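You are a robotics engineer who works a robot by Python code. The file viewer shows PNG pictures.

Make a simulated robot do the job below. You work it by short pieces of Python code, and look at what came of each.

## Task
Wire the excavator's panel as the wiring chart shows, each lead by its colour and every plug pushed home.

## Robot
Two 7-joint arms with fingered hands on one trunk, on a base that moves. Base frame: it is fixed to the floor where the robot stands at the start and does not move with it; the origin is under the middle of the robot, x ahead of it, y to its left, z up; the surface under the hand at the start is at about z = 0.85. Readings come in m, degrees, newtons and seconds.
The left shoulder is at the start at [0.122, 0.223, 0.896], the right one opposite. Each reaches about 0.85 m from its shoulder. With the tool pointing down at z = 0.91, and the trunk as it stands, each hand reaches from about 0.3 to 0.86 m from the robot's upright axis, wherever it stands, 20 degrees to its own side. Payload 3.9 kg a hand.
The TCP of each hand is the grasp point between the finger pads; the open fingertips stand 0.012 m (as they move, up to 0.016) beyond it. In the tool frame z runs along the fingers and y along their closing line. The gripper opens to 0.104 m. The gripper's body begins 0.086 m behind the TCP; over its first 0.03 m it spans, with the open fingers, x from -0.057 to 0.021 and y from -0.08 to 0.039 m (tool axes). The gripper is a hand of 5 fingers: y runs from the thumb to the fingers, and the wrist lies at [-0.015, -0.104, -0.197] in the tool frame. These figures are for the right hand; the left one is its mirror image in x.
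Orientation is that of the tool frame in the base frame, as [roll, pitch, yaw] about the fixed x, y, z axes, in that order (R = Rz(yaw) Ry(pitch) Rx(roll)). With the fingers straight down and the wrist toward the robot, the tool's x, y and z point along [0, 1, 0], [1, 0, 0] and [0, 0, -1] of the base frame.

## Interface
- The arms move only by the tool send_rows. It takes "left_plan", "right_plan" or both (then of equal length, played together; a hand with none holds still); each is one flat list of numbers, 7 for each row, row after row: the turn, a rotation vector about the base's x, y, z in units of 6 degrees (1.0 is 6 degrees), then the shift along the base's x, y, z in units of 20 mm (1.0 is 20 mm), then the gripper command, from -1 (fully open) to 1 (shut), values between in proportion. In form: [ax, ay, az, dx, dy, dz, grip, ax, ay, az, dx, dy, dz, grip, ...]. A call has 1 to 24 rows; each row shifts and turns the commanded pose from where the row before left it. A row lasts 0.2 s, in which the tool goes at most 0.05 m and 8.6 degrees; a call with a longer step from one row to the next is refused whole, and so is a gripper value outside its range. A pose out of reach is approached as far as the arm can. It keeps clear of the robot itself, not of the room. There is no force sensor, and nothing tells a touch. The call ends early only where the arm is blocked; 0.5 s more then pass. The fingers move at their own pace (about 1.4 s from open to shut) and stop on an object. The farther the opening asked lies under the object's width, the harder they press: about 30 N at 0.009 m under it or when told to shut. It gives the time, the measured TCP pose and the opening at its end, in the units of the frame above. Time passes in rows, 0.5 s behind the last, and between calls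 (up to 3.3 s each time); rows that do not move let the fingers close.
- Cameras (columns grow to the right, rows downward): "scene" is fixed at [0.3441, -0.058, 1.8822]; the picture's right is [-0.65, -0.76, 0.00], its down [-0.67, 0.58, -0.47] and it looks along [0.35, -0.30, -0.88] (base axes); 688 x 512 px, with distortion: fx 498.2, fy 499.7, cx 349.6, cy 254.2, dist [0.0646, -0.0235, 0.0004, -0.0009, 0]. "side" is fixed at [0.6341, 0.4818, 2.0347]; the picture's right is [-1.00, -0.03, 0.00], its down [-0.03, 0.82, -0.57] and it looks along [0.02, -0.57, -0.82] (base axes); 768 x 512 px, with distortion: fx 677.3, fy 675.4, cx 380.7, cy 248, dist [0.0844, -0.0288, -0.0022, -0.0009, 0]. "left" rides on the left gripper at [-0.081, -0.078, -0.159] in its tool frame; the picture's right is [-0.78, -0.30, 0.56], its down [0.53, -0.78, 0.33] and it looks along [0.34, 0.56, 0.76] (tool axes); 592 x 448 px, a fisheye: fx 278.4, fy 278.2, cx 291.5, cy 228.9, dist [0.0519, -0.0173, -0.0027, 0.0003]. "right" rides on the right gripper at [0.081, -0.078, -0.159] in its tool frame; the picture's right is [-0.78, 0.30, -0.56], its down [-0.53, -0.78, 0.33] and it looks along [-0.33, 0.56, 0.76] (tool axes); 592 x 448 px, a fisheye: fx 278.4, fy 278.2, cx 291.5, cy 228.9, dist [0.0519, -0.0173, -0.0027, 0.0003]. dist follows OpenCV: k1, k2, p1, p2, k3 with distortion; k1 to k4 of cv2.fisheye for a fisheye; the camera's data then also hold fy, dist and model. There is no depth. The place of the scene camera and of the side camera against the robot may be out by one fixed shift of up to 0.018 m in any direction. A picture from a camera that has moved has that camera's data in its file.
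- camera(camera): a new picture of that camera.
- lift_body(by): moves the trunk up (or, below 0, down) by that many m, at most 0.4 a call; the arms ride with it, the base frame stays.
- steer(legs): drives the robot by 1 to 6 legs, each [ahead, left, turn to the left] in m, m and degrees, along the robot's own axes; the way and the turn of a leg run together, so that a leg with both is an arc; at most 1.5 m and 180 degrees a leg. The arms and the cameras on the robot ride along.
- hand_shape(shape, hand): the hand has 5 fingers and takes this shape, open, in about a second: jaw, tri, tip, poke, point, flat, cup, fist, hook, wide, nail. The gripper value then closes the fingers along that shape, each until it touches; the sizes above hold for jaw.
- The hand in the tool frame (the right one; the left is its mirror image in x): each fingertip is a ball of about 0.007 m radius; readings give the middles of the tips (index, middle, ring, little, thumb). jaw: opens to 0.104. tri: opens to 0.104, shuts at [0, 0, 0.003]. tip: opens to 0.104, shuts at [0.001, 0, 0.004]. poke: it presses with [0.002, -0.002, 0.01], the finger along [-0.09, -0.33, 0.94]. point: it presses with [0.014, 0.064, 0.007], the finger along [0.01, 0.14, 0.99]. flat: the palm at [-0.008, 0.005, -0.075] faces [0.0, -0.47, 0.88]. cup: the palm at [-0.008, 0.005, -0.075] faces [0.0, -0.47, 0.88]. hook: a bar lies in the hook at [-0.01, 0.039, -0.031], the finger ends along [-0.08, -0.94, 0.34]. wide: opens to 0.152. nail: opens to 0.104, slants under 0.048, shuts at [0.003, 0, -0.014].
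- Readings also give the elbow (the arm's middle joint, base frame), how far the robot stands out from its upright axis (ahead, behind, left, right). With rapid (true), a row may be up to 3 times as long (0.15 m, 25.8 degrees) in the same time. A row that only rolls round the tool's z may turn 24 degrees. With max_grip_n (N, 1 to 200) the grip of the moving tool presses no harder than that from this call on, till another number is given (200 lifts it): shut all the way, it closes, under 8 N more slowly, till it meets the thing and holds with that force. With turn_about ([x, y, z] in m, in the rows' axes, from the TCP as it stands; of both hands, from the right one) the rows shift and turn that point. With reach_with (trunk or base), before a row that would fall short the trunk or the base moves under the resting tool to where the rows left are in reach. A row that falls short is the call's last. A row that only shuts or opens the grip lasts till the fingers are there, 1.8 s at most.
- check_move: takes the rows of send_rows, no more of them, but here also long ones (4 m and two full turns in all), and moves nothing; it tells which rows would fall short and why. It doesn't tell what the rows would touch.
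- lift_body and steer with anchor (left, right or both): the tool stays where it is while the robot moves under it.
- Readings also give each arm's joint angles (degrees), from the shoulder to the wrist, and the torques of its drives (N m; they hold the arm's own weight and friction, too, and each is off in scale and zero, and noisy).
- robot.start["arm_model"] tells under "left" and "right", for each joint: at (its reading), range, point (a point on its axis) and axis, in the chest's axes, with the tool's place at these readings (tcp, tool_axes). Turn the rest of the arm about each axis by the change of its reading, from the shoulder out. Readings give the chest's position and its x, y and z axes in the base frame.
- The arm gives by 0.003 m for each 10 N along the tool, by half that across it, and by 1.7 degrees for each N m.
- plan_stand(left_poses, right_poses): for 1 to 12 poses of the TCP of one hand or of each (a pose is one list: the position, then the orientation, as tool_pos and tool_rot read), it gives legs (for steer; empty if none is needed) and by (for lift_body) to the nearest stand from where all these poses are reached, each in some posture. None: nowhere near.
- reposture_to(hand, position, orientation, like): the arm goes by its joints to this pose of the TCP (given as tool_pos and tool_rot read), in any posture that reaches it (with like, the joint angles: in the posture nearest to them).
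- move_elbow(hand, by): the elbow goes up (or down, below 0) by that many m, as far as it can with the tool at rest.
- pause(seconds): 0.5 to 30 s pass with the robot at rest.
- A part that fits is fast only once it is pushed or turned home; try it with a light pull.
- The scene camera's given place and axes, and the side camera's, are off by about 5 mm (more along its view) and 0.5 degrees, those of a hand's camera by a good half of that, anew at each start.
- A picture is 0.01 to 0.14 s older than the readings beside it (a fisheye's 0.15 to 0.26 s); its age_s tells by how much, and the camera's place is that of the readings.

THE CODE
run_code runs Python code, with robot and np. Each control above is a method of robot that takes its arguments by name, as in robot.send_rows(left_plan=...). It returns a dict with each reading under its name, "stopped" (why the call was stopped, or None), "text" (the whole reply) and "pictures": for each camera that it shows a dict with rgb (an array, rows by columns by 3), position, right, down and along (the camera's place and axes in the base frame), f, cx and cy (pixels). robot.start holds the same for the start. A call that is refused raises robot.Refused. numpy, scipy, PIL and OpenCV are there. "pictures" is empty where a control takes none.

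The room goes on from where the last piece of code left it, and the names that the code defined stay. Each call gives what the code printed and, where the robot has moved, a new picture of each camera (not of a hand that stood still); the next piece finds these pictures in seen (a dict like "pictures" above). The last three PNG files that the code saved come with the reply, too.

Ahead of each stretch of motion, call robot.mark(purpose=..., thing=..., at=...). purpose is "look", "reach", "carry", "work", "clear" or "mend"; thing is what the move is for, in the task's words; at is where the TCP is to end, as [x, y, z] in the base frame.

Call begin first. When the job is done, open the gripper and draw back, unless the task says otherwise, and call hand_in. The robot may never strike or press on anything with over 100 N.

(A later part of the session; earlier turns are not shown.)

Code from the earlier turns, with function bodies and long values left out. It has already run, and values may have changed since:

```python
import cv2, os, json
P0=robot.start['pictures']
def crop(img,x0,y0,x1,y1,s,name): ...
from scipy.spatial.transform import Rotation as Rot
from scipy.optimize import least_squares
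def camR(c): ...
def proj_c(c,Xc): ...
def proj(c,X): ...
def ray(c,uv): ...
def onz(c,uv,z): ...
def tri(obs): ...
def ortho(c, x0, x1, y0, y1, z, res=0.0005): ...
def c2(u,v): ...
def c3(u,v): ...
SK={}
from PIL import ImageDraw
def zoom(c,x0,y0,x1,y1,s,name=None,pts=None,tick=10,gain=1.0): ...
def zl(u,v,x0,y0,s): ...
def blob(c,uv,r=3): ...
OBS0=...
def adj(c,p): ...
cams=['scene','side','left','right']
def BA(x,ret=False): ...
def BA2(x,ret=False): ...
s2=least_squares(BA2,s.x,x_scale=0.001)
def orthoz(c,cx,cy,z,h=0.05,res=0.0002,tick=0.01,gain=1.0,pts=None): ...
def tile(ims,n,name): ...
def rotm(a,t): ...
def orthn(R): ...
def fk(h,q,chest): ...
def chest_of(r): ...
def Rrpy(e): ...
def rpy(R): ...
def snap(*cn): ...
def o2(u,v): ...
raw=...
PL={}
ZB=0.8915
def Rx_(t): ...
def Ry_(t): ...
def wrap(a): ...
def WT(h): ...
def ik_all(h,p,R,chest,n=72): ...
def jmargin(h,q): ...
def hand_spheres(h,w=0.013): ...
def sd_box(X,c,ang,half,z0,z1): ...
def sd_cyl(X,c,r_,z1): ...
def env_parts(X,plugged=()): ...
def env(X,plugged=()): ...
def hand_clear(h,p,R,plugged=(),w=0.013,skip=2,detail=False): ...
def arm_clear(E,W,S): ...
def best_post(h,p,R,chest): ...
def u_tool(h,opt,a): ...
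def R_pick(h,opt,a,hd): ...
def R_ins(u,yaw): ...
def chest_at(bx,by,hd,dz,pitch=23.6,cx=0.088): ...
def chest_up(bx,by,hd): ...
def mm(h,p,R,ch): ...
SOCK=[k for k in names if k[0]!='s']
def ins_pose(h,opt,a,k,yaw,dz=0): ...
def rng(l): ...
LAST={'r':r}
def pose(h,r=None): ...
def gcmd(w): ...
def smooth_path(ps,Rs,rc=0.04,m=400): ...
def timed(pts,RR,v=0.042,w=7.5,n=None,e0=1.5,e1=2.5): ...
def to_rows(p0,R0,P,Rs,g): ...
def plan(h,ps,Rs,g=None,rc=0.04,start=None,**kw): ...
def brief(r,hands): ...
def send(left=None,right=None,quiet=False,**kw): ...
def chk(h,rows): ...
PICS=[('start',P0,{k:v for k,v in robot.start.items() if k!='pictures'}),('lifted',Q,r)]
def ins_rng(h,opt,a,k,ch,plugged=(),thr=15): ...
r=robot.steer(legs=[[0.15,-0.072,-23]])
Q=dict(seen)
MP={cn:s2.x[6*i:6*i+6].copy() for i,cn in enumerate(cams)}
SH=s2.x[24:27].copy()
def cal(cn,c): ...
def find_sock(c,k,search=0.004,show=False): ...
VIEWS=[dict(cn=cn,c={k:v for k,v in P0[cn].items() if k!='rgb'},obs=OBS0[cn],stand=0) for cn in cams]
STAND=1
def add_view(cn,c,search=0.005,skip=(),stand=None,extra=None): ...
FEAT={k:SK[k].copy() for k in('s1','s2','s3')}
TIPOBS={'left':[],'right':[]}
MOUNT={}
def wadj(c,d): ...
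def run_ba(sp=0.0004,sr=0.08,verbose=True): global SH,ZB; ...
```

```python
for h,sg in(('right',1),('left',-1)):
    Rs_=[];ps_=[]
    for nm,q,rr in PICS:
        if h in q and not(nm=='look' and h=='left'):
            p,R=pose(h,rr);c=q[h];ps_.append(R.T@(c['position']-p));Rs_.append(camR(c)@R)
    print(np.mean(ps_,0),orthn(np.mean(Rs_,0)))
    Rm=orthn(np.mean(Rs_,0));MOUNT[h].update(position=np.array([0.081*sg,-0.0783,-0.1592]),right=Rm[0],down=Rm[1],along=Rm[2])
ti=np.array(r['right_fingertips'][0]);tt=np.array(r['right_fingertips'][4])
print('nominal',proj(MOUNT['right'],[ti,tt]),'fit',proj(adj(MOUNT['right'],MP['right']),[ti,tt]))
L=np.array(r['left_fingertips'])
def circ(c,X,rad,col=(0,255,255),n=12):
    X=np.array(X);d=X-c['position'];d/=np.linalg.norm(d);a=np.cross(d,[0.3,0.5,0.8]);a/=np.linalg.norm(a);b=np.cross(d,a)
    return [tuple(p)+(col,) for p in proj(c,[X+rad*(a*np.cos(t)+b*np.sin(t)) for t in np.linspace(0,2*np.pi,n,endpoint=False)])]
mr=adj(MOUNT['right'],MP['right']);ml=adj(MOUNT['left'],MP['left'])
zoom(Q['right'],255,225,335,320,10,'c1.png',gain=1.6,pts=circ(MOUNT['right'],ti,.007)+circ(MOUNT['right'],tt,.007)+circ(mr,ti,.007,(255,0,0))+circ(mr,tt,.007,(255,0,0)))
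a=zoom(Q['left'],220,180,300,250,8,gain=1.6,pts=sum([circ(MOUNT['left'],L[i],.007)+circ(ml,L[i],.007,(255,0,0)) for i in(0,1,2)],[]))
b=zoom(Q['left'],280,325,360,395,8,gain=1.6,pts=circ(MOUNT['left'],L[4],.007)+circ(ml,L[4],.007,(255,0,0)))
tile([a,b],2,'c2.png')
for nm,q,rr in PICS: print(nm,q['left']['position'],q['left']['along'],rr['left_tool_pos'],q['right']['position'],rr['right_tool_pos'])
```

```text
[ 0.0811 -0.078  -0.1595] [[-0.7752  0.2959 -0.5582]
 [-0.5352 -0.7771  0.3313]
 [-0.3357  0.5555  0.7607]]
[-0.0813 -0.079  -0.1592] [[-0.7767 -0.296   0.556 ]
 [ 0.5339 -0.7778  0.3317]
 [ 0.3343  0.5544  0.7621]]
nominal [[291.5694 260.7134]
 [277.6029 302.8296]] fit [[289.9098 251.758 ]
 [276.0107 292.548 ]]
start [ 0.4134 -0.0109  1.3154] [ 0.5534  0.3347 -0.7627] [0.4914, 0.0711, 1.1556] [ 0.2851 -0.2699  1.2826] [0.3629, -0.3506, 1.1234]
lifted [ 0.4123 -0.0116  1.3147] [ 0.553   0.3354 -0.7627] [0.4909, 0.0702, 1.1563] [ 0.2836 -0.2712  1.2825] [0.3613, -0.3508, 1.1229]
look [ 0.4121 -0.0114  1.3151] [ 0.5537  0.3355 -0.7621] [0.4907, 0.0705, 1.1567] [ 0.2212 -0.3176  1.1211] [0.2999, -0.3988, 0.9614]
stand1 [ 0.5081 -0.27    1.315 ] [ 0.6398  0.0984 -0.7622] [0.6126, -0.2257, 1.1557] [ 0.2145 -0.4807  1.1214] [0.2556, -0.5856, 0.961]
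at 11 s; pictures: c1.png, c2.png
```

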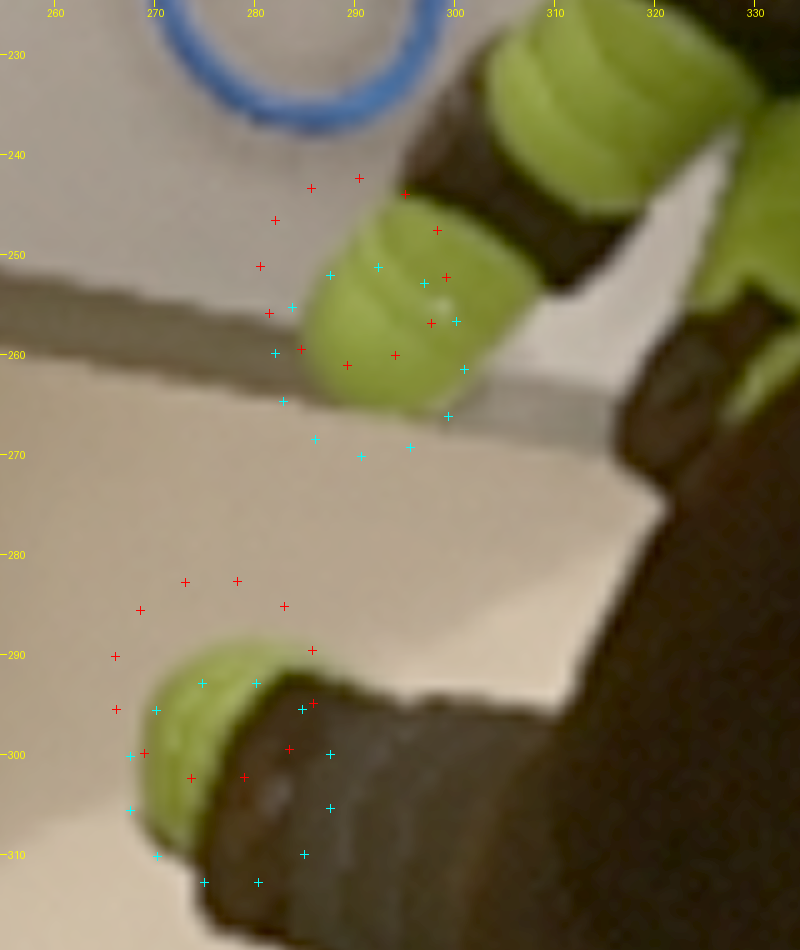

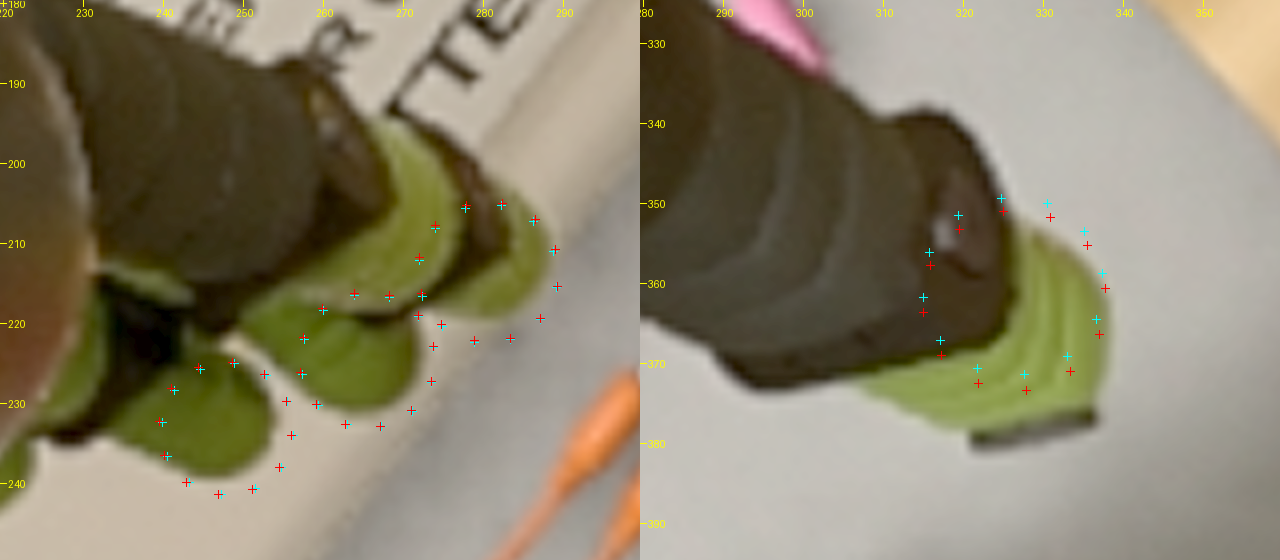

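```python
from scipy.ndimage import map_coordinates
TIPOBS['right']=[(ti,np.array([293.3,257.8]),2.0),(tt,np.array([279.0,299.5]),2.0)]
TIPOBS['left']=[(L[0],np.array([279.5,211.5]),2.0),(L[1],np.array([263.8,223.5]),2.0)]
ODO={0:np.zeros(3),1:np.zeros(3)};BASEP={0:np.zeros(2),1:np.array([0.1294,-0.1003])}
def oadj(c,st,o):
    # pose read at stand st -> frame of the present stand
    c=dict(c);R=rotm([0,0,1],o[2]);b=np.r_[BASEP[st],0];c['position']=R@(c['position']-b)+b+np.r_[o[:2],0]
    for k in('right','down','along'): c[k]=R@c[k]
    return c
def run_ba(sp=0.0005,sr=0.08,verbose=True,so=(0.002,0.002,0.003)):
    global SH,ZB
    fk_=list(FEAT);V=[v for v in VIEWS if len(v['obs'])];hv=[i for i,v in enumerate(V) if v['cn'] in('left','right')]
    sts=[s for s in ODO if s!=STAND]
    n0=27;n1=n0+1+2*len(SOCK);n2=n1+3*len(fk_);n3=n2+6*len(hv)
    def unpack(x):
        X={k:np.r_[x[n0+1+2*i:n0+3+2*i],x[n0]] for i,k in enumerate(SOCK)}
        X.update({k:x[n1+3*i:n1+3*i+3] for i,k in enumerate(fk_)});return X
    def f(x):
        X=unpack(x);r=[]
        for i,v in enumerate(V):
            j=cams.index(v['cn']);c=adj(v['c'],x[6*j:6*j+6])
            if j<2: c['position']=c['position']+x[24:27]
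            else:
                d=x[n2+6*hv.index(i):][:6];c=wadj(c,d);r.append(d/np.r_[[sp]*3,[np.radians(sr)]*3])
                if v['stand']!=STAND: c=oadj(c,v['stand'],x[n3+3*sts.index(v['stand']):][:3])
            r.append(((proj(c,[X[k] for k in v['obs']])-np.array(list(v['obs'].values())))/0.15).ravel())
        for j,cn in enumerate(cams):
            s=1 if j<2 else 0.55
            r.append(x[6*j:6*j+3]/(np.array([.004,.004,.007])*s));r.append(x[6*j+3:6*j+6]/(np.radians(.4)*s))
            if j>=2:
                for pt,uv,sg in TIPOBS[cn]: r.append((proj(adj(MOUNT[cn],x[6*j:6*j+6]),pt)[0]-uv)/sg)
        r.append(x[24:27]/0.009);r.append((x[n3:].reshape(-1,3)/so).ravel())
        r.append([(np.linalg.norm(X[a]-X[b])-d)/0.0004 for a,b,d in(('R1','R4',0.096),('IA','ID',0.096),('OA','OD',0.096),('BOOM','SLEW',0.216))])
        return np.concatenate(r)
    x0=np.r_[np.concatenate([MP[c] for c in cams]),SH,SK['IA'][2],np.concatenate([SK[k][:2] for k in SOCK]),np.concatenate([FEAT[k] for k in fk_]),np.zeros(6*len(hv)),np.concatenate([ODO[s] for s in sts])]
    s=least_squares(f,x0,x_scale=0.001,loss='soft_l1',f_scale=2,max_nfev=25)
    X=unpack(s.x);sd=np.sqrt(np.diag(np.linalg.inv(s.jac.T@s.jac)))
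    for j,cn in enumerate(cams): MP[cn]=s.x[6*j:6*j+6].copy()
    SH=s.x[24:27].copy();ZB=s.x[n0]
    for k in SOCK: SK[k]=X[k]
    for k in fk_: FEAT[k]=X[k].copy()
    for i,st in enumerate(sts): ODO[st]=s.x[n3+3*i:][:3].copy()
    print('cost %.1f dof %d'%(2*s.cost,len(s.fun)-len(x0)),'ZB %.4f +-%.4f'%(ZB,sd[n0]),'IA',SK['IA'],sd[n0+9:n0+11],'SLEW',SK['SLEW'],'odo',{k:np.round(v*[1000,1000,57.3],2) for k,v in ODO.items()})
    if verbose:
        U=np.array([1000,1000,1000,57.3,57.3,57.3])
        for j,cn in enumerate(cams): print(cn,np.round(MP[cn]*U,2),np.round(sd[6*j:6*j+6]*U,2))
        for n,i in enumerate(hv): print(V[i]['cn'],len(V[i]['obs']),np.round(s.x[n2+6*n:][:6]*U,2))
run_ba()
def anchor(cn,c,search=0.005,skip=()):
    """calibrated camera, nudged so that the sockets it sees fall on the panel model"""
    c=cal(cn,c)
    if cn in('scene','side'): return c
    obs={k:find_sock(c,k,search) for k in SOCK if k not in skip};obs={k:v for k,v in obs.items() if v is not None}
    if not obs: return c
    f=lambda d:np.r_[((proj(wadj(c,d),[SK[k] for k in obs])-np.array(list(obs.values())))/0.15).ravel(),d/np.r_[[0.001]*3,[0.002]*3]]
    s=least_squares(f,np.zeros(6),x_scale=0.001,loss='soft_l1');c=wadj(c,s.x);c['nudge']=s.x;c['obs']=obs
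    return c
DIM=dict(R=0.0065,L=0.027,rc0=0.004,rc1=0.0028,Lc=0.009,rp=0.0018,Lp=0.013)
def frame(u):
    a=np.cross(u,[0.31,0.53,0.79]);a/=np.linalg.norm(a);return a,np.cross(u,a)
def outline(c,F,u,D=None,parts=('side','front','rear','cone'),n=14):
    """silhouette points of the plug: 3D point, 3D tangent, a 3D point inside, tag"""
    D=D or DIM;v=F-u*D['L']/2-c['position'];v/=np.linalg.norm(v)
    s=np.cross(u,v);s/=np.linalg.norm(s);w=np.cross(s,u)   # w: away from the camera
    out=[]
    for sg in(1,-1):
        if 'side' in parts:
            for t in np.linspace(0.09,0.91,n): out.append((F-u*D['L']*t+sg*s*D['R'],u,F-u*D['L']*t,'side'))
        if 'cone' in parts:
            for t in np.linspace(0.55,0.9,3):
                rr=D['rc0']+(D['rc1']-D['rc0'])*t;X=F-u*(D['L']+D['Lc']*t);out.append((X+sg*s*rr,u,X,'cone'))
        if 'pin' in parts:
            for t in np.linspace(0.4,0.8,4): X=F+u*D['Lp']*t;out.append((X+sg*s*D['rp'],u,X,'pin'))
        for nm,X,e in(('front',F,1),('rear',F-u*D['L'],-1)):
            if nm in parts:
                ww=w*(-np.sign(u@v)*e*-1)
                for th in np.radians([25,35,45,55] if nm=='front' else [30,40]):
                    out.append((X+D['R']*(sg*s*np.cos(th)+ww*np.sin(th)),-sg*s*np.sin(th)+ww*np.cos(th),X-e*u*0.004,nm))
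    return out
def wire(c,F,u,D=None):
    D=D or DIM;a,b=frame(u);th=np.linspace(0,2*np.pi,32,endpoint=False);ring=np.outer(np.cos(th),a)+np.outer(np.sin(th),b)
    polys=[]
    for parts in(((0,D['R']),(-D['L'],D['R'])),((-D['L'],D['rc0']),(-D['L']-D['Lc'],D['rc1'])),((0,D['rp']),(D['Lp']-D['rp'],D['rp']),(D['Lp']-0.3*D['rp'],0.7*D['rp']),(D['Lp'],0.1*D['rp']))):
        uv=proj(c,np.vstack([F+u*t+ring*rr for t,rr in parts])).astype(np.float32);polys.append(cv2.convexHull(uv)[:,0])
    return polys
def show_plug(c,F,u,h=30,s=8,gain=1.3,pts=None,D=None,ctr=None,draw=True):
    m=proj(c,F-u*0.008)[0] if ctr is None else ctr;x0,y0=int(m[0]-h),int(m[1]-h)
    im=zoom(c,x0,y0,x0+2*h,y0+2*h,s,gain=gain,pts=pts);d=ImageDraw.Draw(im)
    if draw:
        for p in wire(c,F,u,D):
            q=[tuple(((x-[x0,y0]+.5)*s-.5).tolist()) for x in p];d.line(q+q[:1],fill=(0,255,255))
    return im
def edge_obs(c,F,u,D=None,rng_=2.5,occ=None,parts=('side','front','rear','cone'),fg=None):
    img=c['rgb'].astype(float);O=outline(c,F,u,D,parts);obs=[]
    X=np.array([o[0] for o in O]);p=proj(c,X);tg=proj(c,X+np.array([o[1] for o in O])*1e-4)-p;ins=proj(c,np.array([o[2] for o in O]))
    nr=np.c_[tg[:,1],-tg[:,0]];nr/=np.linalg.norm(nr,axis=1)[:,None];nr*=np.sign(((p-ins)*nr).sum(1))[:,None]
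    ts=np.arange(-rng_-1,rng_+1.01,0.1)
    for i,o in enumerate(O):
        if occ is not None and occ(c,p[i],o[0]): continue
        q=p[i]+ts[:,None]*nr[i]
        if q.min()<1 or q[:,0].max()>img.shape[1]-2 or q[:,1].max()>img.shape[0]-2: continue
        pr=np.stack([map_coordinates(img[...,k],[q[:,1],q[:,0]],order=1) for k in range(3)],1)
        pr=cv2.GaussianBlur(pr,(1,0),sigmaX=1e-3,sigmaY=4)
        g=np.gradient(pr,axis=0)*10
        if fg is None: gm=np.linalg.norm(g,axis=1)
        else: gm=fg(pr,g)
        gm=gm*np.exp(-(ts/(1.6*rng_))**2);gm[np.abs(ts)>rng_]=0;j=np.argmax(gm)
        if gm[j]<8 or abs(ts[j])>rng_-0.15: continue
        w=np.maximum(gm-0.7*gm[j],0)*(np.abs(ts-ts[j])<1.0);t=(w*ts).sum()/w.sum()
        obs.append((i,p[i]+t*nr[i],nr[i],gm[j]))
    return obs
def chroma_fg(col):
    v={'yellow':(0.6,0.3,-0.9),'orange':(0.9,-0.2,-0.7),'red':(1,-.5,-.5),'pink':(.8,-.8,0),'purple':(.3,-.9,.6),'blue':(-.8,-.1,.9),'green':(-.6,1,-.4),'white':(.58,.58,.58),'black':(-.58,-.58,-.58)}[col]
    v=np.array(v);return lambda pr,g:-(g@v)
def fit_plug(cs,x0,mk,prior=None,fg=None,occ=None,parts=('side','front','rear','cone'),ranges=(3.5,2.5,1.5,1.5),sig=0.3):
    x=np.array(x0,float)
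    for rg in ranges:
        F,u,D=mk(x);OB=[edge_obs(c,F,u,D,rg,occ,parts,fg) for c in cs]
        def f(x):
            F,u,D=mk(x);r=[]
            for c,ob in zip(cs,OB):
                if not ob: continue
                O=outline(c,F,u,D,parts);p=proj(c,np.array([O[o[0]][0] for o in ob]))
                r.append(((p-np.array([o[1] for o in ob]))*np.array([o[2] for o in ob])).sum(1)/sig)
            if prior is not None: r.append(prior(x))
            return np.concatenate(r)
        s=least_squares(f,x,x_scale=0.001,loss='cauchy',f_scale=1.5);x=s.x
    return x,OB,s
def hvec(h): return np.array([np.cos(h),np.sin(h),0])
cR=anchor('right',Q['right']);cL=anchor('left',Q['left']);cR2=anchor('right',PICS[2][1]['right'])
print(cR['nudge'],cL['nudge'],cR2['nudge'])
ims=[]
for col,i in(('red',0),('green',0),('green',1),('yellow',0),('purple',1)):
    c0,hd=PL[col,i];F=c0+hvec(np.radians(hd))*0.0135+(SK['IA']-[0.6191,-0.2287,0.8916])
    cs=[c for c in(cR,cR2,cL) if 10<proj(c,F)[0][0]<585 and proj(c,F)[0][1]>5 and not(c is cR2 and col=='purple') and not(c is cR and col=='yellow')]
    mk=lambda x:(x[:3],hvec(x[3]),dict(DIM,R=x[4],L=x[5]))
    x,OB,s=fit_plug(cs,np.r_[F,np.radians(hd),0.0065,0.027],mk,prior=lambda x:np.array([(x[2]-0.861)/0.01]),fg=chroma_fg(col))
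    print(col,i,x,np.degrees(x[3]),[len(o) for o in OB],np.sqrt(np.mean(s.fun**2)))
    for c,ob in zip(cs,OB): ims.append(show_plug(c,*mk(x)[:2],h=22,s=8,D=mk(x)[2],pts=[tuple(o[1])+((255,0,255),) for o in ob]))
tile(ims,4,'c1.png')
```

```text
cost 55.9 dof 190 ZB 0.8887 +-0.0018 IA [ 0.6206 -0.2298  0.8887] [0.0014 0.0011] SLEW [ 0.7204 -0.5758  0.8887] odo {0: array([ 0.88, -2.02, -0.05]), 1: array([0., 0., 0.])}
scene [-1.49  0.86  3.77  0.41  0.53  0.09] [3.29 3.18 4.56 0.17 0.17 0.12]
side [ 0.62 -1.   -4.47  0.03  0.09  0.05] [3.26 3.18 4.74 0.12 0.14 0.12]
left [ 0.2   0.57  8.03 -0.11  0.13  0.21] [1.01 0.93 1.86 0.12 0.11 0.11]
right [-0.42  2.81  0.17  0.04  0.19 -0.06] [0.89 0.9  1.83 0.1  0.1  0.1 ]
left 16 [ 0.02  0.23 -0.18  0.05  0.01  0.01]
right 14 [-0.05  0.09  0.27 -0.02 -0.03 -0.01]
right 15 [ 0.09 -0.47 -0.48 -0.01  0.06 -0.03]
right 7 [-0.17  0.31  0.08  0.04 -0.02  0.03]
left 18 [ 0.11 -0.21  0.27 -0.07 -0.04  0.  ]
[-0.0004  0.0005  0.0001  0.0008 -0.0004  0.0002] [ 0.0001 -0.0003  0.0003 -0.001  -0.0006  0.0001] [ 0.0006 -0.003  -0.0007  0.0001  0.0005 -0.0009]
red 0 [ 0.3859 -0.4339  0.8607 -2.7971  0.0064  0.0146] -160.26231713858135 [44, 42] 0.7202176305777633
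green 0 [ 0.4297 -0.3631  0.8606 -1.512   0.0064  0.0285] -86.63078737403684 [41, 46, 45] 0.43536540894970716
green 1 [ 0.4036 -0.3637  0.8602 -1.4931  0.0065  0.0283] -85.54950287386076 [41, 46, 45] 0.5050796483696878
yellow 0 [ 0.4935 -0.1484  0.8603  0.6182  0.006   0.0275] 35.42094639741515 [44, 46] 0.8430662273050411
purple 1 [ 0.4906 -0.5546  0.8594  1.0473  0.0056  0.0079] 60.00708698131965 [34, 43] 0.6010187981719876
at 11 s; pictures: c1.png
```

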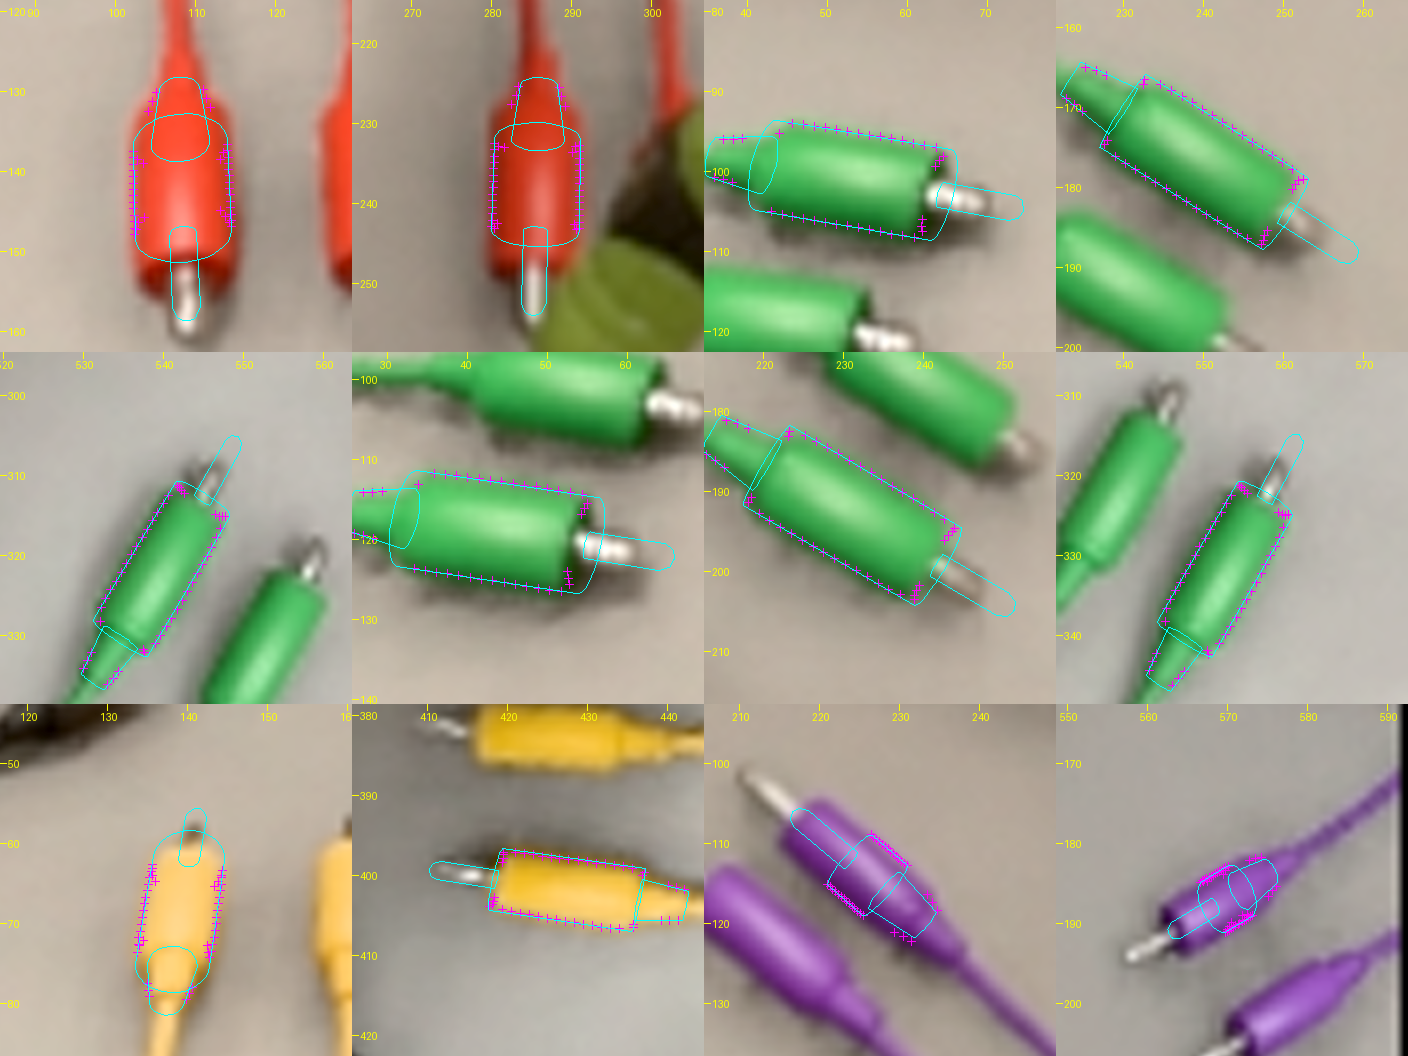

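```python
def outline(c,F,u,D=None,parts=('side','front','rear','cone'),n=14):
    D=D or DIM;v=F-u*D['L']/2-c['position'];v/=np.linalg.norm(v)
    s=np.cross(u,v);s/=np.linalg.norm(s);w=np.cross(s,u)
    out=[]
    for sg in(1,-1):
        if 'side' in parts:
            for t in np.linspace(0.09,0.91,n): out.append((F-u*D['L']*t+sg*s*D['R'],u,F-u*D['L']*t,'side'))
        if 'cone' in parts:
            for t in np.linspace(0.55,0.9,3):
                rr=D['rc0']+(D['rc1']-D['rc0'])*t;X=F-u*(D['L']+D['Lc']*t);out.append((X+sg*s*rr,u,X,'cone'))
        if 'pin' in parts:
            for t in np.linspace(0.4,0.8,4): X=F+u*D['Lp']*t;out.append((X+sg*s*D['rp'],u,X,'pin'))
        for nm,X,e in(('front',F,1),('rear',F-u*D['L'],-1)):
            if nm in parts:
                vv=X-c['position'];ww=-w*np.sign(u@vv)*e
                for th in np.radians([35,42,49,56] if nm=='front' else [30,38]):
                    out.append((X+D['R']*(sg*s*np.cos(th)+ww*np.sin(th)),-sg*s*np.sin(th)+ww*np.cos(th),X-e*u*0.004,nm))
    return out
ims=[]
for col,i in(('red',0),('green',0),('green',1),('yellow',0),('yellow',1),('purple',1)):
    c0,hd=PL[col,i];F=c0+hvec(np.radians(hd))*0.0135+[0.0015,-0.001,-0.001]
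    cs=[c for c in(cR,cR2,cL) if 10<proj(c,F)[0][0]<585 and proj(c,F)[0][1]>5 and not(c is cR2 and col=='purple') and not(c is cR and col=='yellow')]
    mk=lambda x:(x[:3],hvec(x[3]),dict(DIM,R=x[4],L=x[5]))
    x,OB,s=fit_plug(cs,np.r_[F,np.radians(hd),0.0065,0.027],mk,prior=lambda x:np.array([(x[2]-0.861)/0.01,(x[5]-0.027)/0.001]),fg=chroma_fg(col))
    print(col,i,x,np.degrees(x[3]),[len(o) for o in OB],np.sqrt(np.mean(s.fun**2)))
    for c,ob in zip(cs,OB): ims.append(show_plug(c,*mk(x)[:2],h=22,s=8,D=mk(x)[2],pts=[tuple(o[1])+((255,0,255),) for o in ob]))
tile(ims,4,'c1.png')
```

```text
red 0 [ 0.3815 -0.4355  0.8604 -2.8     0.0064  0.0232] -160.4268371418016 [46, 46] 0.7534124356819898
green 0 [ 0.4296 -0.3608  0.8606 -1.51    0.0064  0.0252] -86.51741757541222 [46, 46, 46] 0.6092573088943454
green 1 [ 0.4034 -0.3615  0.8602 -1.4906  0.0065  0.0249] -85.40445043674899 [46, 46, 46] 0.6605196516855876
yellow 0 [ 0.4923 -0.1492  0.8596  0.6194  0.0059  0.0256] 35.49159938612342 [46, 46] 0.5934710838515865
yellow 1 [ 0.516  -0.1671  0.8592  0.6703  0.0058  0.0253] 38.407204157817596 [46, 46] 0.48302059548974213
purple 1 [ 0.4957 -0.5457  0.8595  1.0424  0.0055  0.0253] 59.72321875034107 [46, 46] 0.5115531288398166
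at 11 s; pictures: c1.png
```

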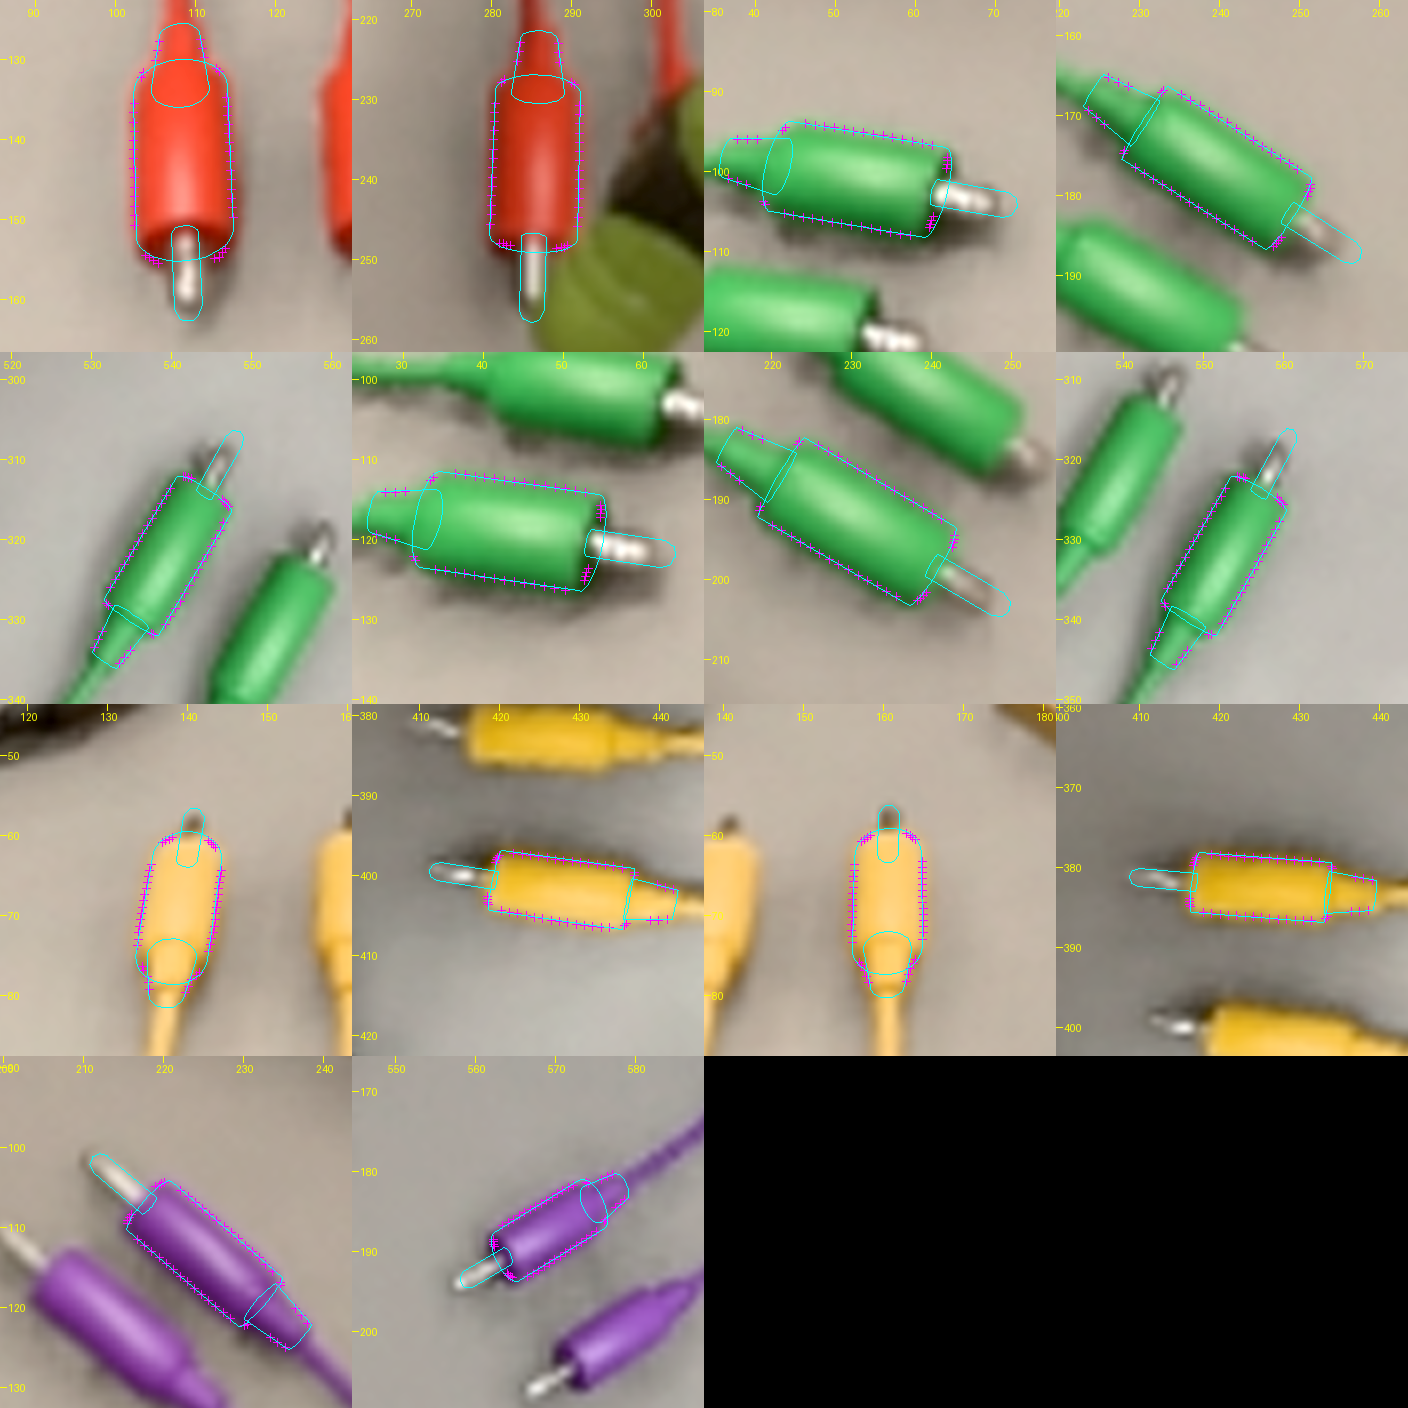

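```python
SIG=dict(R=0.0058,L=0.025,rc0=0.0038,rc1=0.0028,Lc=0.009,rp=0.00175,Lp=0.0138)
POW=dict(R=0.0064,L=0.0243,rc0=0.004,rc1=0.0028,Lc=0.009,rp=0.0023,Lp=0.0098)
DM={k:(SIG if k in('white','yellow','orange','purple') else POW) for k in raw}
ZT=0.8538
PF={}  # plug shoulder point and heading (rad)
PF['yellow',0]=(np.array([0.4923,-0.1492,0.8596]),np.radians(35.5));PF['yellow',1]=(np.array([0.516,-0.1671,0.8596]),np.radians(38.4))
PINCH={'right':np.array([0,-0.0003,0.0033]),'left':np.array([0,-0.0003,0.0033])}
GR=0.013
def cam_at(h,p,R):
    m=adj(MOUNT[h],MP[h]);c=dict(m);c['position']=p+R@m['position']
    for k in('right','down','along'): c[k]=R@m[k]
    return c
def grasp_pose(h,opt,a,F,hd,side=0.0,zc=0.0078):
    R=R_pick(h,opt,a,np.degrees(hd));G=F-hvec(hd)*GR;G=np.r_[G[:2],ZT+zc]
    return G+R[:,1]*side-R@PINCH[h],R
def sim(h,P,RS,ch=None,q0=None,pl=(),pr=True,skip=0,w=0.02):
    """follow the rows with the nearest posture; least margins on the way"""
    ch=ch or chest_of(LAST['r']);q=np.radians(LAST['r'][h+'_joint angles']) if q0 is None else q0;out=[]
    for p,R in zip(P,RS):
        o=ik_all(h,p,R,ch,120)
        if o is None: out.append((-99,0,0));continue
        qq,E,W,S=o;m=jmargin(h,qq);c=np.linalg.norm(qq-q,axis=1)+0.03*np.maximum(0,12-m)
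        i=np.argmin(c);q=qq[i];out.append((m[i],1000*arm_clear(E[i:i+1],W,S)[0],1000*hand_clear(h,p,R,pl,w,skip)))
    out=np.array(out)
    if pr: print(h,len(P),'rows; joint margin',np.round(out[:,0]).astype(int),'\n arm',np.round(out[:,1]).astype(int),'\n hand',np.round(out[:,2]).astype(int),'\n q end',np.round(np.degrees(q)))
    return q
pg,Rg=grasp_pose('right','A',43,*PF['yellow',0],side=-0.003)
pre=pg+[0,0,0.028]
rowsR,PR,RR_=plan('right',[[0.43,-0.42,0.965],pre+[0,-0.02,0.04],pre],[None,Rg,Rg],g=gcmd(0.018),rc=[0.15,0.04])
sim('right',PR,RR_);chk('right',rowsR)
pl_=np.array([0.735,-0.04,0.925]);Rl=R_pick('left','A',43,-137)
rowsL,PL_,RL_=plan('left',[[0.70,-0.05,1.08],pl_],[None,Rl],rc=0.1,n=len(rowsR))
sim('left',PL_,RL_,w=0.104);chk('left',rowsL)
print(np.abs(rowsL[:,:3]).max(),np.linalg.norm(rowsL[:,3:6],axis=1).max())
cl=cam_at('left',pl_,Rl);print(cl['position'])
zoom(Q['left'],0,0,592,448,2,'c1.png',tick=50,pts=list(proj(cl,[SK[k] for k in SOCK]))+[tuple(proj(cl,pg)[0])+((255,0,0),)])
```

```text
right 15 rows; joint margin [  9   8   6   6   6   4  -3 -10 -15 -15 -15 -15 -15 -14 -13] 
 arm [132 125 128 136 150 171 185 184 175 112 125 158 161 148 143] 
 hand [96 98 98 98 98 97 94 91 88 83 78 73 55 36 29] 
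 q end [  65.    7. -118.  115. -177.   96.  -10.]
right hand would fall short: row 8, 9, 10, 11 (row 8: joint 5 at its end (1 is at the shoulder); short by 0.027 m and 3.0 degrees; another posture of the arm reaches the last pose; with reach_with the robot looks for a place from which the rows are in reach)
left 15 rows; joint margin [37 36 35 35 37 39 42 47 52 51 45 39 34 32 30] 
 arm [244 244 244 244 244 244 231 211 189 167 145 125 108  93  89] 
 hand [241 219 198 176 156 134 112  89  69  55  52  56  64  63  62] 
 q end [ 59.  49. -70.  53. 134. -60. -31.]
every row is in reach
0.45417107333233747 1.3390302878970097
[0.7187 0.0464 1.09  ]
at 11 s; pictures: scene, side, c1.png
```

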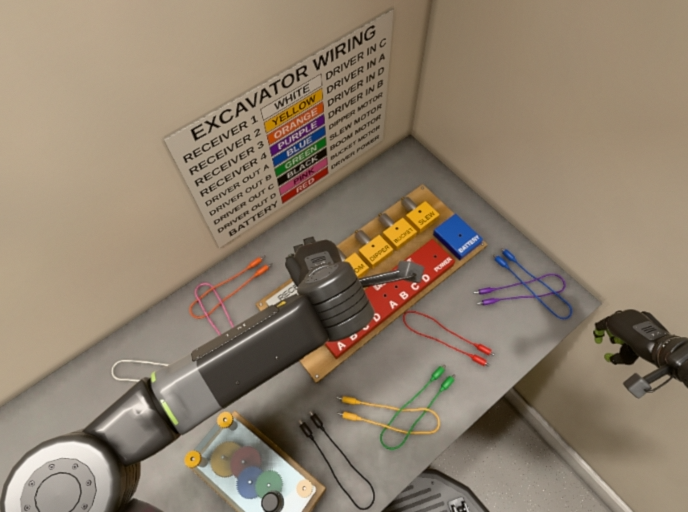

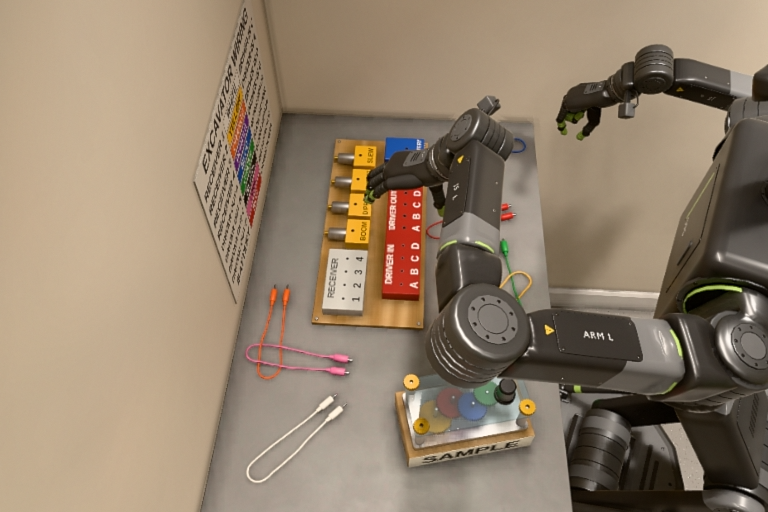

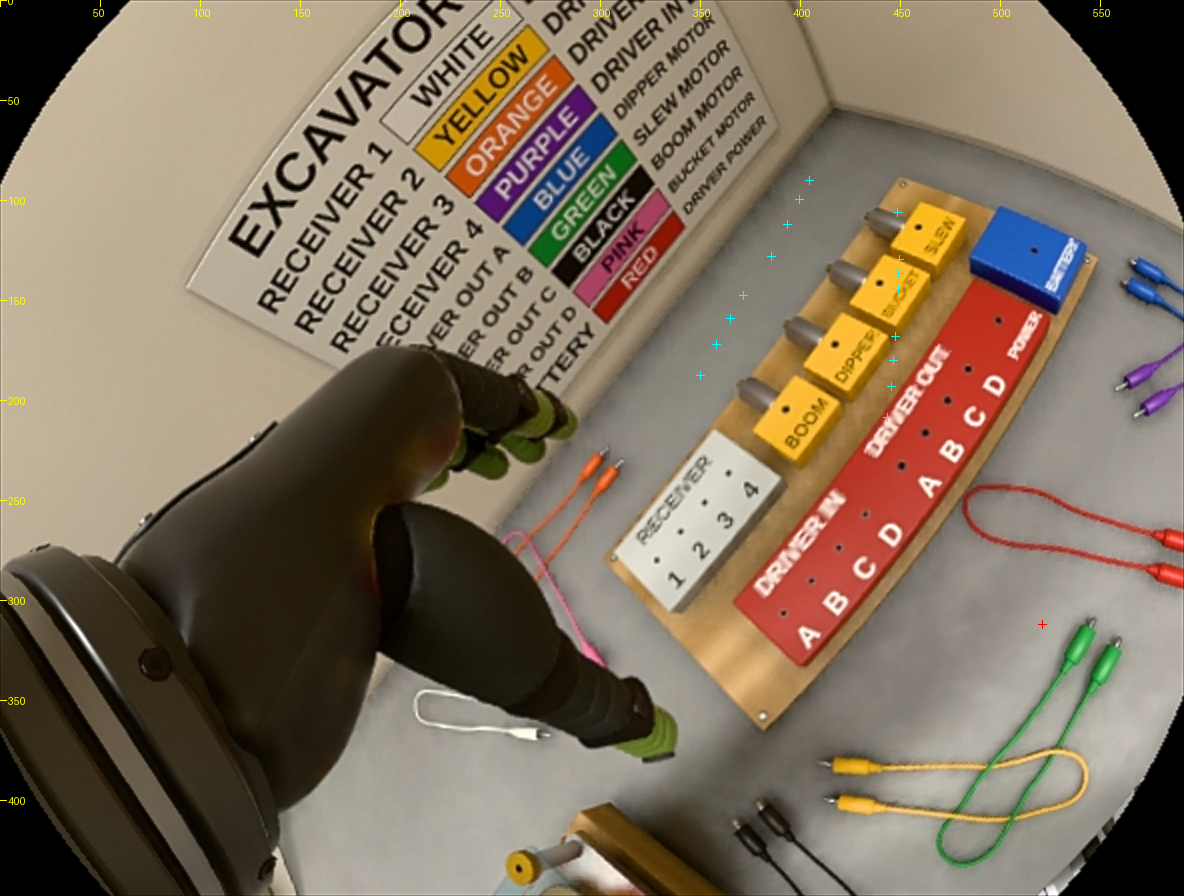

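```python
def posts(h,p,R,ch=None,top=1):
    q,E,W,S=ik_all(h,p,R,ch or chest_of(LAST['r']));m=jmargin(h,q);c=arm_clear(E,W,S)*1000;out=[]
    for sgn in(-1,1):
        sc=np.where(np.sign(q[:,5])==sgn,np.minimum(m,c/2),-999);i=np.argmax(sc)
        print('  ',np.round(np.degrees(q[i])),'margin %.0f clear %.0f'%(m[i],c[i]),E[i]);out.append(q[i])
    return out
CH=chest_of(LAST['r'])
print('yellow pick');qa=posts('right',pre,Rg)
for k,yaw in(('IA',45),('IA',60),('R2',60),('IB',15),('IB',100),('R4',60),('OA',45),('DIP',45)):
    print(k,yaw);posts('right',*ins_pose('right','A',43,k,yaw))
for col in('purple','blue','green','red'):
    print(col);posts('right',PL[col,0][0],R_pick('right','A',43,PL[col,0][1]))
def jsim(h,q0,q1,n=12):
    ch=chest_of(LAST['r'])
    for t in np.linspace(0,1,n):
        p,R,P,A=fk(h,q0+(q1-q0)*t,ch);print(np.round(t,2),p,'elbow',P[3],'hand %.0f arm %.0f'%(1000*hand_clear(h,p,R,skip=0),1000*arm_clear(P[3:4],P[5],P[1])[0]))
mid=np.array([0.47,-0.24,0.99]);qm=posts('right',mid,Rg)
jsim('right',np.radians(LAST['r']['right_joint angles']),qm[0])
```

```text
yellow pick
   [ 21.  13. -76. 115. -27. -86. 123.] margin 29 clear 112 [ 0.1446 -0.4059  0.9545]
   [ -5.   0. -52. 115. 142.  69. -83.] margin 22 clear 116 [ 0.0465 -0.2911  0.9285]
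IA 45
   [ 59.  12. -91.  94.   3. -63.  16.] margin 35 clear 155 [ 0.2914 -0.4626  1.0854]
   [ 101.  -11. -144.   94. -163.   52. -103.] margin 1 clear 195 [ 0.3758 -0.3646  1.2975]
IA 60
   [ 60.  18. -92.  96.  10. -47.   5.] margin 41 clear 158 [ 0.2763 -0.4954  1.0976]
   [  42.   15.  -69.   96. -169.   50.  160.] margin -5 clear 118 [ 0.2311 -0.4594  1.0215]
R2 60
   [ 66.   4. -91.  65.  25. -31.  -6.] margin 27 clear 143 [ 0.3307 -0.4273  1.1209]
   [  58.    3.  -78.   65. -156.   35.  160.] margin 8 clear 136 [ 0.3152 -0.4167  1.086 ]
IB 15
   [ 58.   1. -89.  82.   1. -87.  31.] margin 24 clear 149 [ 0.3147 -0.4066  1.0795]
   [  87.   -8. -127.   82. -147.   76. -116.] margin 15 clear 160 [ 0.3749 -0.3771  1.227 ]
IB 100
   [  67.   28.  -93.   83.  113.  -26. -112.] margin 51 clear 125 [ 0.2569 -0.5415  1.1363]
   [ 67.  28. -93.  83. -67.  26.  68.] margin 51 clear 125 [ 0.2569 -0.5415  1.1363]
R4 60
   [ 66.  11. -89.  67.  31. -27. -16.] margin 34 clear 145 [ 0.3113 -0.4655  1.1205]
   [  60.   11.  -79.   67. -148.   30.  154.] margin 16 clear 140 [ 0.3014 -0.4582  1.0961]
OA 45
   [ 68.  31. -99.  98.   8. -46.  21.] margin 46 clear 111 [ 0.2453 -0.5547  1.1434]
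   [  40.   26.  -61.   98. -170.   51.  165.] margin -6 clear 133 [ 0.1899 -0.5083  1.03  ]
DIP 45
   [ 69.  21. -92.  67.  26. -28.  -2.] margin 44 clear 151 [ 0.2845 -0.5158  1.1399]
   [  57.   20.  -71.   67. -153.   33.  158.] margin 11 clear 145 [ 0.2673 -0.5001  1.0909]
purple
   [  6.  25.   8.  89.  64. -61.   6.] margin 48 clear 97 [ 0.0471 -0.4641  0.9649]
   [ 57.  67. -95.  89. -24.   6. 152.] margin 20 clear 32 [ 0.0574 -0.6299  1.1726]
blue
   [ 17.  39. -29.  93.  -5. -58. 121.] margin 51 clear 95 [ 0.0649 -0.5294  1.0098]
   [  17.  -12.   29.   93.  166.   48. -128.] margin -2 clear 74 [ 0.1773 -0.3018  0.9517]
green
   [  82.  -10. -134.   68.  105. -102. -117.] margin 13 clear 134 [ 0.3721 -0.3683  1.1952]
   [  82.  -10. -134.   68.  -75.  102.   63.] margin 13 clear 134 [ 0.3721 -0.3683  1.1952]
red
   [  78.   15. -131.   45.  145.  -99.  -95.] margin 16 clear 119 [ 0.3162 -0.4936  1.1755]
   [  78.   15. -131.   45.  -35.   99.   85.] margin 16 clear 119 [ 0.3162 -0.4936  1.1755]
   [ 108.    5. -137.  135.   24.  -84. -161.] margin 9 clear 222 [ 0.3422 -0.4467  1.339 ]
   [  -5.   -6.  -36.  135.  155.   80. -110.] margin 9 clear 170 [ 0.0584 -0.2642  0.9313]
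0.0 [ 0.2547 -0.5832  0.9635] elbow [-0.1411 -0.5171  1.0916] hand 91 arm 131
0.09 [ 0.3441 -0.4687  0.9913] elbow [-0.1035 -0.5127  1.0508] hand 125 arm 145
0.18 [ 0.4008 -0.3633  1.0678] elbow [-0.0536 -0.5111  1.0192] hand 177 arm 148
0.27 [ 0.4206 -0.2827  1.163 ] elbow [ 0.0057 -0.5112  1.0004] hand 221 arm 149
0.36 [ 0.4182 -0.2268  1.2481] elbow [ 0.0704 -0.5121  0.997 ] hand 234 arm 150
0.45 [ 0.4127 -0.181   1.3054] elbow [ 0.136  -0.5125  1.0099] hand 254 arm 151
0.55 [ 0.4132 -0.1285  1.3262] elbow [ 0.1982 -0.5112  1.0389] hand 264 arm 148
0.64 [ 0.4166 -0.0666  1.3034] elbow [ 0.2528 -0.507   1.0823] hand 231 arm 159
0.73 [ 0.4191 -0.0166  1.2328] elbow [ 0.2966 -0.499   1.1377] hand 161 arm 168
0.82 [ 0.4258 -0.0154  1.1275] elbow [ 0.3269 -0.4864  1.2017] hand 88 arm 181
0.91 [ 0.4448 -0.0916  1.0282] elbow [ 0.3423 -0.4689  1.2706] hand 59 arm 199
1.0 [ 0.4711 -0.2393  0.9911] elbow [ 0.3419 -0.446   1.3405] hand 128 arm 222
at 11 s; pictures: none, as the robot has not moved
```

```python
rowsL,PL_,RL_=plan('left',[[0.70,-0.05,1.08],pl_],[None,Rl],rc=0.1,v=0.036)
t=chk('left',rowsL)
if t.startswith('every row'):
    robot.mark(purpose='reach',thing='the white lead (left hand waits above it, with a view of the sockets)',at=list(pl_))
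    r=send(left=rowsL)
for mid in([0.47,-0.19,0.97],[0.47,-0.30,0.97],[0.48,-0.16,0.94]):
    q,E,W,S=ik_all('right',np.array(mid),Rg,chest_of(r));m=jmargin('right',q)
    sc=np.where((q[:,5]<0)&(E[:,2]<1.1),m,-999);i=np.argmax(sc);print(mid,np.round(np.degrees(q[i])),m[i])
    jsim('right',np.radians(r['right_joint angles']),q[i],9)
```

```text
every row is in reach
t 13.6 stopped: None chest [0.1044, -0.09, 1.2541] base [0.1294, -0.1003, -22.7]
left [0.7352, -0.0349, 0.9234] [180.0, 43.1, 43.1] open 0.1038 
   q [62.3, 50.7, -77.9, 54.5, 140.1, -58.2, -32.9] elbow [0.5052, 0.2479, 1.155] 
   tips [-0.0058, 0.0579, 0.0025] [-0.0006, -0.059, 0.002] tau [14.76, 5.91, 5.9, 1.97, 0.93, 0.06, 0.13]
[0.47, -0.19, 0.97] [  35.   18.  -78.  130.  -13. -100.  125.] 14.466383711130261
0.0 [ 0.2541 -0.5821  0.9637] elbow [-0.1415 -0.5159  1.0905] hand 92 arm 132
0.12 [ 0.3561 -0.4654  1.0112] elbow [-0.1177 -0.5062  1.0556] hand 137 arm 152
0.25 [ 0.4125 -0.4084  1.1115] elbow [-0.0857 -0.4975  1.0246] hand 170 arm 161
0.38 [ 0.4401 -0.4167  1.182 ] elbow [-0.0467 -0.4897  0.9992] hand 163 arm 170
0.5 [ 0.4704 -0.4336  1.1818] elbow [-0.0021 -0.4826  0.9812] hand 137 arm 177
0.62 [ 0.5067 -0.4046  1.1327] elbow [ 0.0462 -0.4759  0.9715] hand 139 arm 167
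0.75 [ 0.5265 -0.3278  1.074 ] elbow [ 0.0963 -0.4692  0.9707] hand 173 arm 157
0.88 [ 0.5134 -0.242   1.0207] elbow [ 0.1463 -0.4624  0.9789] hand 136 arm 137
1.0 [ 0.4709 -0.1896  0.9703] elbow [ 0.1943 -0.4551  0.9957] hand 107 arm 115
[0.47, -0.3, 0.97] [ 51.  41. -86. 135.   0. -85. 138.] 9.36353757458473
0.0 [ 0.2541 -0.5821  0.9637] elbow [-0.1415 -0.5159  1.0905] hand 92 arm 132
0.12 [ 0.3578 -0.4567  1.0196] elbow [-0.11   -0.5209  1.0644] hand 138 arm 137
0.25 [ 0.4108 -0.387   1.1232] elbow [-0.0737 -0.5272  1.0447] hand 170 arm 132
0.38 [ 0.44   -0.3811  1.1986] elbow [-0.0339 -0.5346  1.0324] hand 169 arm 125
0.5 [ 0.4734 -0.3905  1.2081] elbow [ 0.0078 -0.5426  1.028 ] hand 172 arm 118
0.62 [ 0.5059 -0.3719  1.1662] elbow [ 0.0499 -0.5509  1.032 ] hand 165 arm 111
0.75 [ 0.5183 -0.3288  1.1037] elbow [ 0.0908 -0.5591  1.0444] hand 202 arm 103
0.88 [ 0.5053 -0.2944  1.0366] elbow [ 0.1289 -0.5668  1.0647] hand 154 arm 97
1.0 [ 0.4708 -0.2997  0.9708] elbow [ 0.1629 -0.5735  1.0926] hand 108 arm 91
[0.48, -0.16, 0.94] [ 23.  11. -72. 122. -23. -93. 117.] 21.981145349929516
0.0 [ 0.2541 -0.5821  0.9637] elbow [-0.1415 -0.5159  1.0905] hand 92 arm 132
0.12 [ 0.3485 -0.4748  0.9959] elbow [-0.123  -0.5007  1.0549] hand 130 arm 152
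0.25 [ 0.4083 -0.4222  1.0779] elbow [-0.0965 -0.4857  1.0221] hand 157 arm 173
0.38 [ 0.4406 -0.4291  1.1362] elbow [-0.063  -0.4711  0.9938] hand 154 arm 188
0.5 [ 0.4695 -0.4449  1.1303] elbow [-0.0236 -0.4567  0.9715] hand 100 arm 158
0.62 [ 0.5024 -0.417   1.0788] elbow [ 0.02   -0.4424  0.9562] hand 88 arm 139
0.75 [ 0.5239 -0.3379  1.0213] elbow [ 0.0661 -0.4283  0.9486] hand 127 arm 133
0.88 [ 0.5176 -0.2392  0.9767] elbow [ 0.1129 -0.414   0.9488] hand 98 arm 130
1.0 [ 0.4809 -0.1596  0.9401] elbow [ 0.1589 -0.3996  0.9566] hand 77 arm 114
at 14 s; pictures: scene, left, side
```

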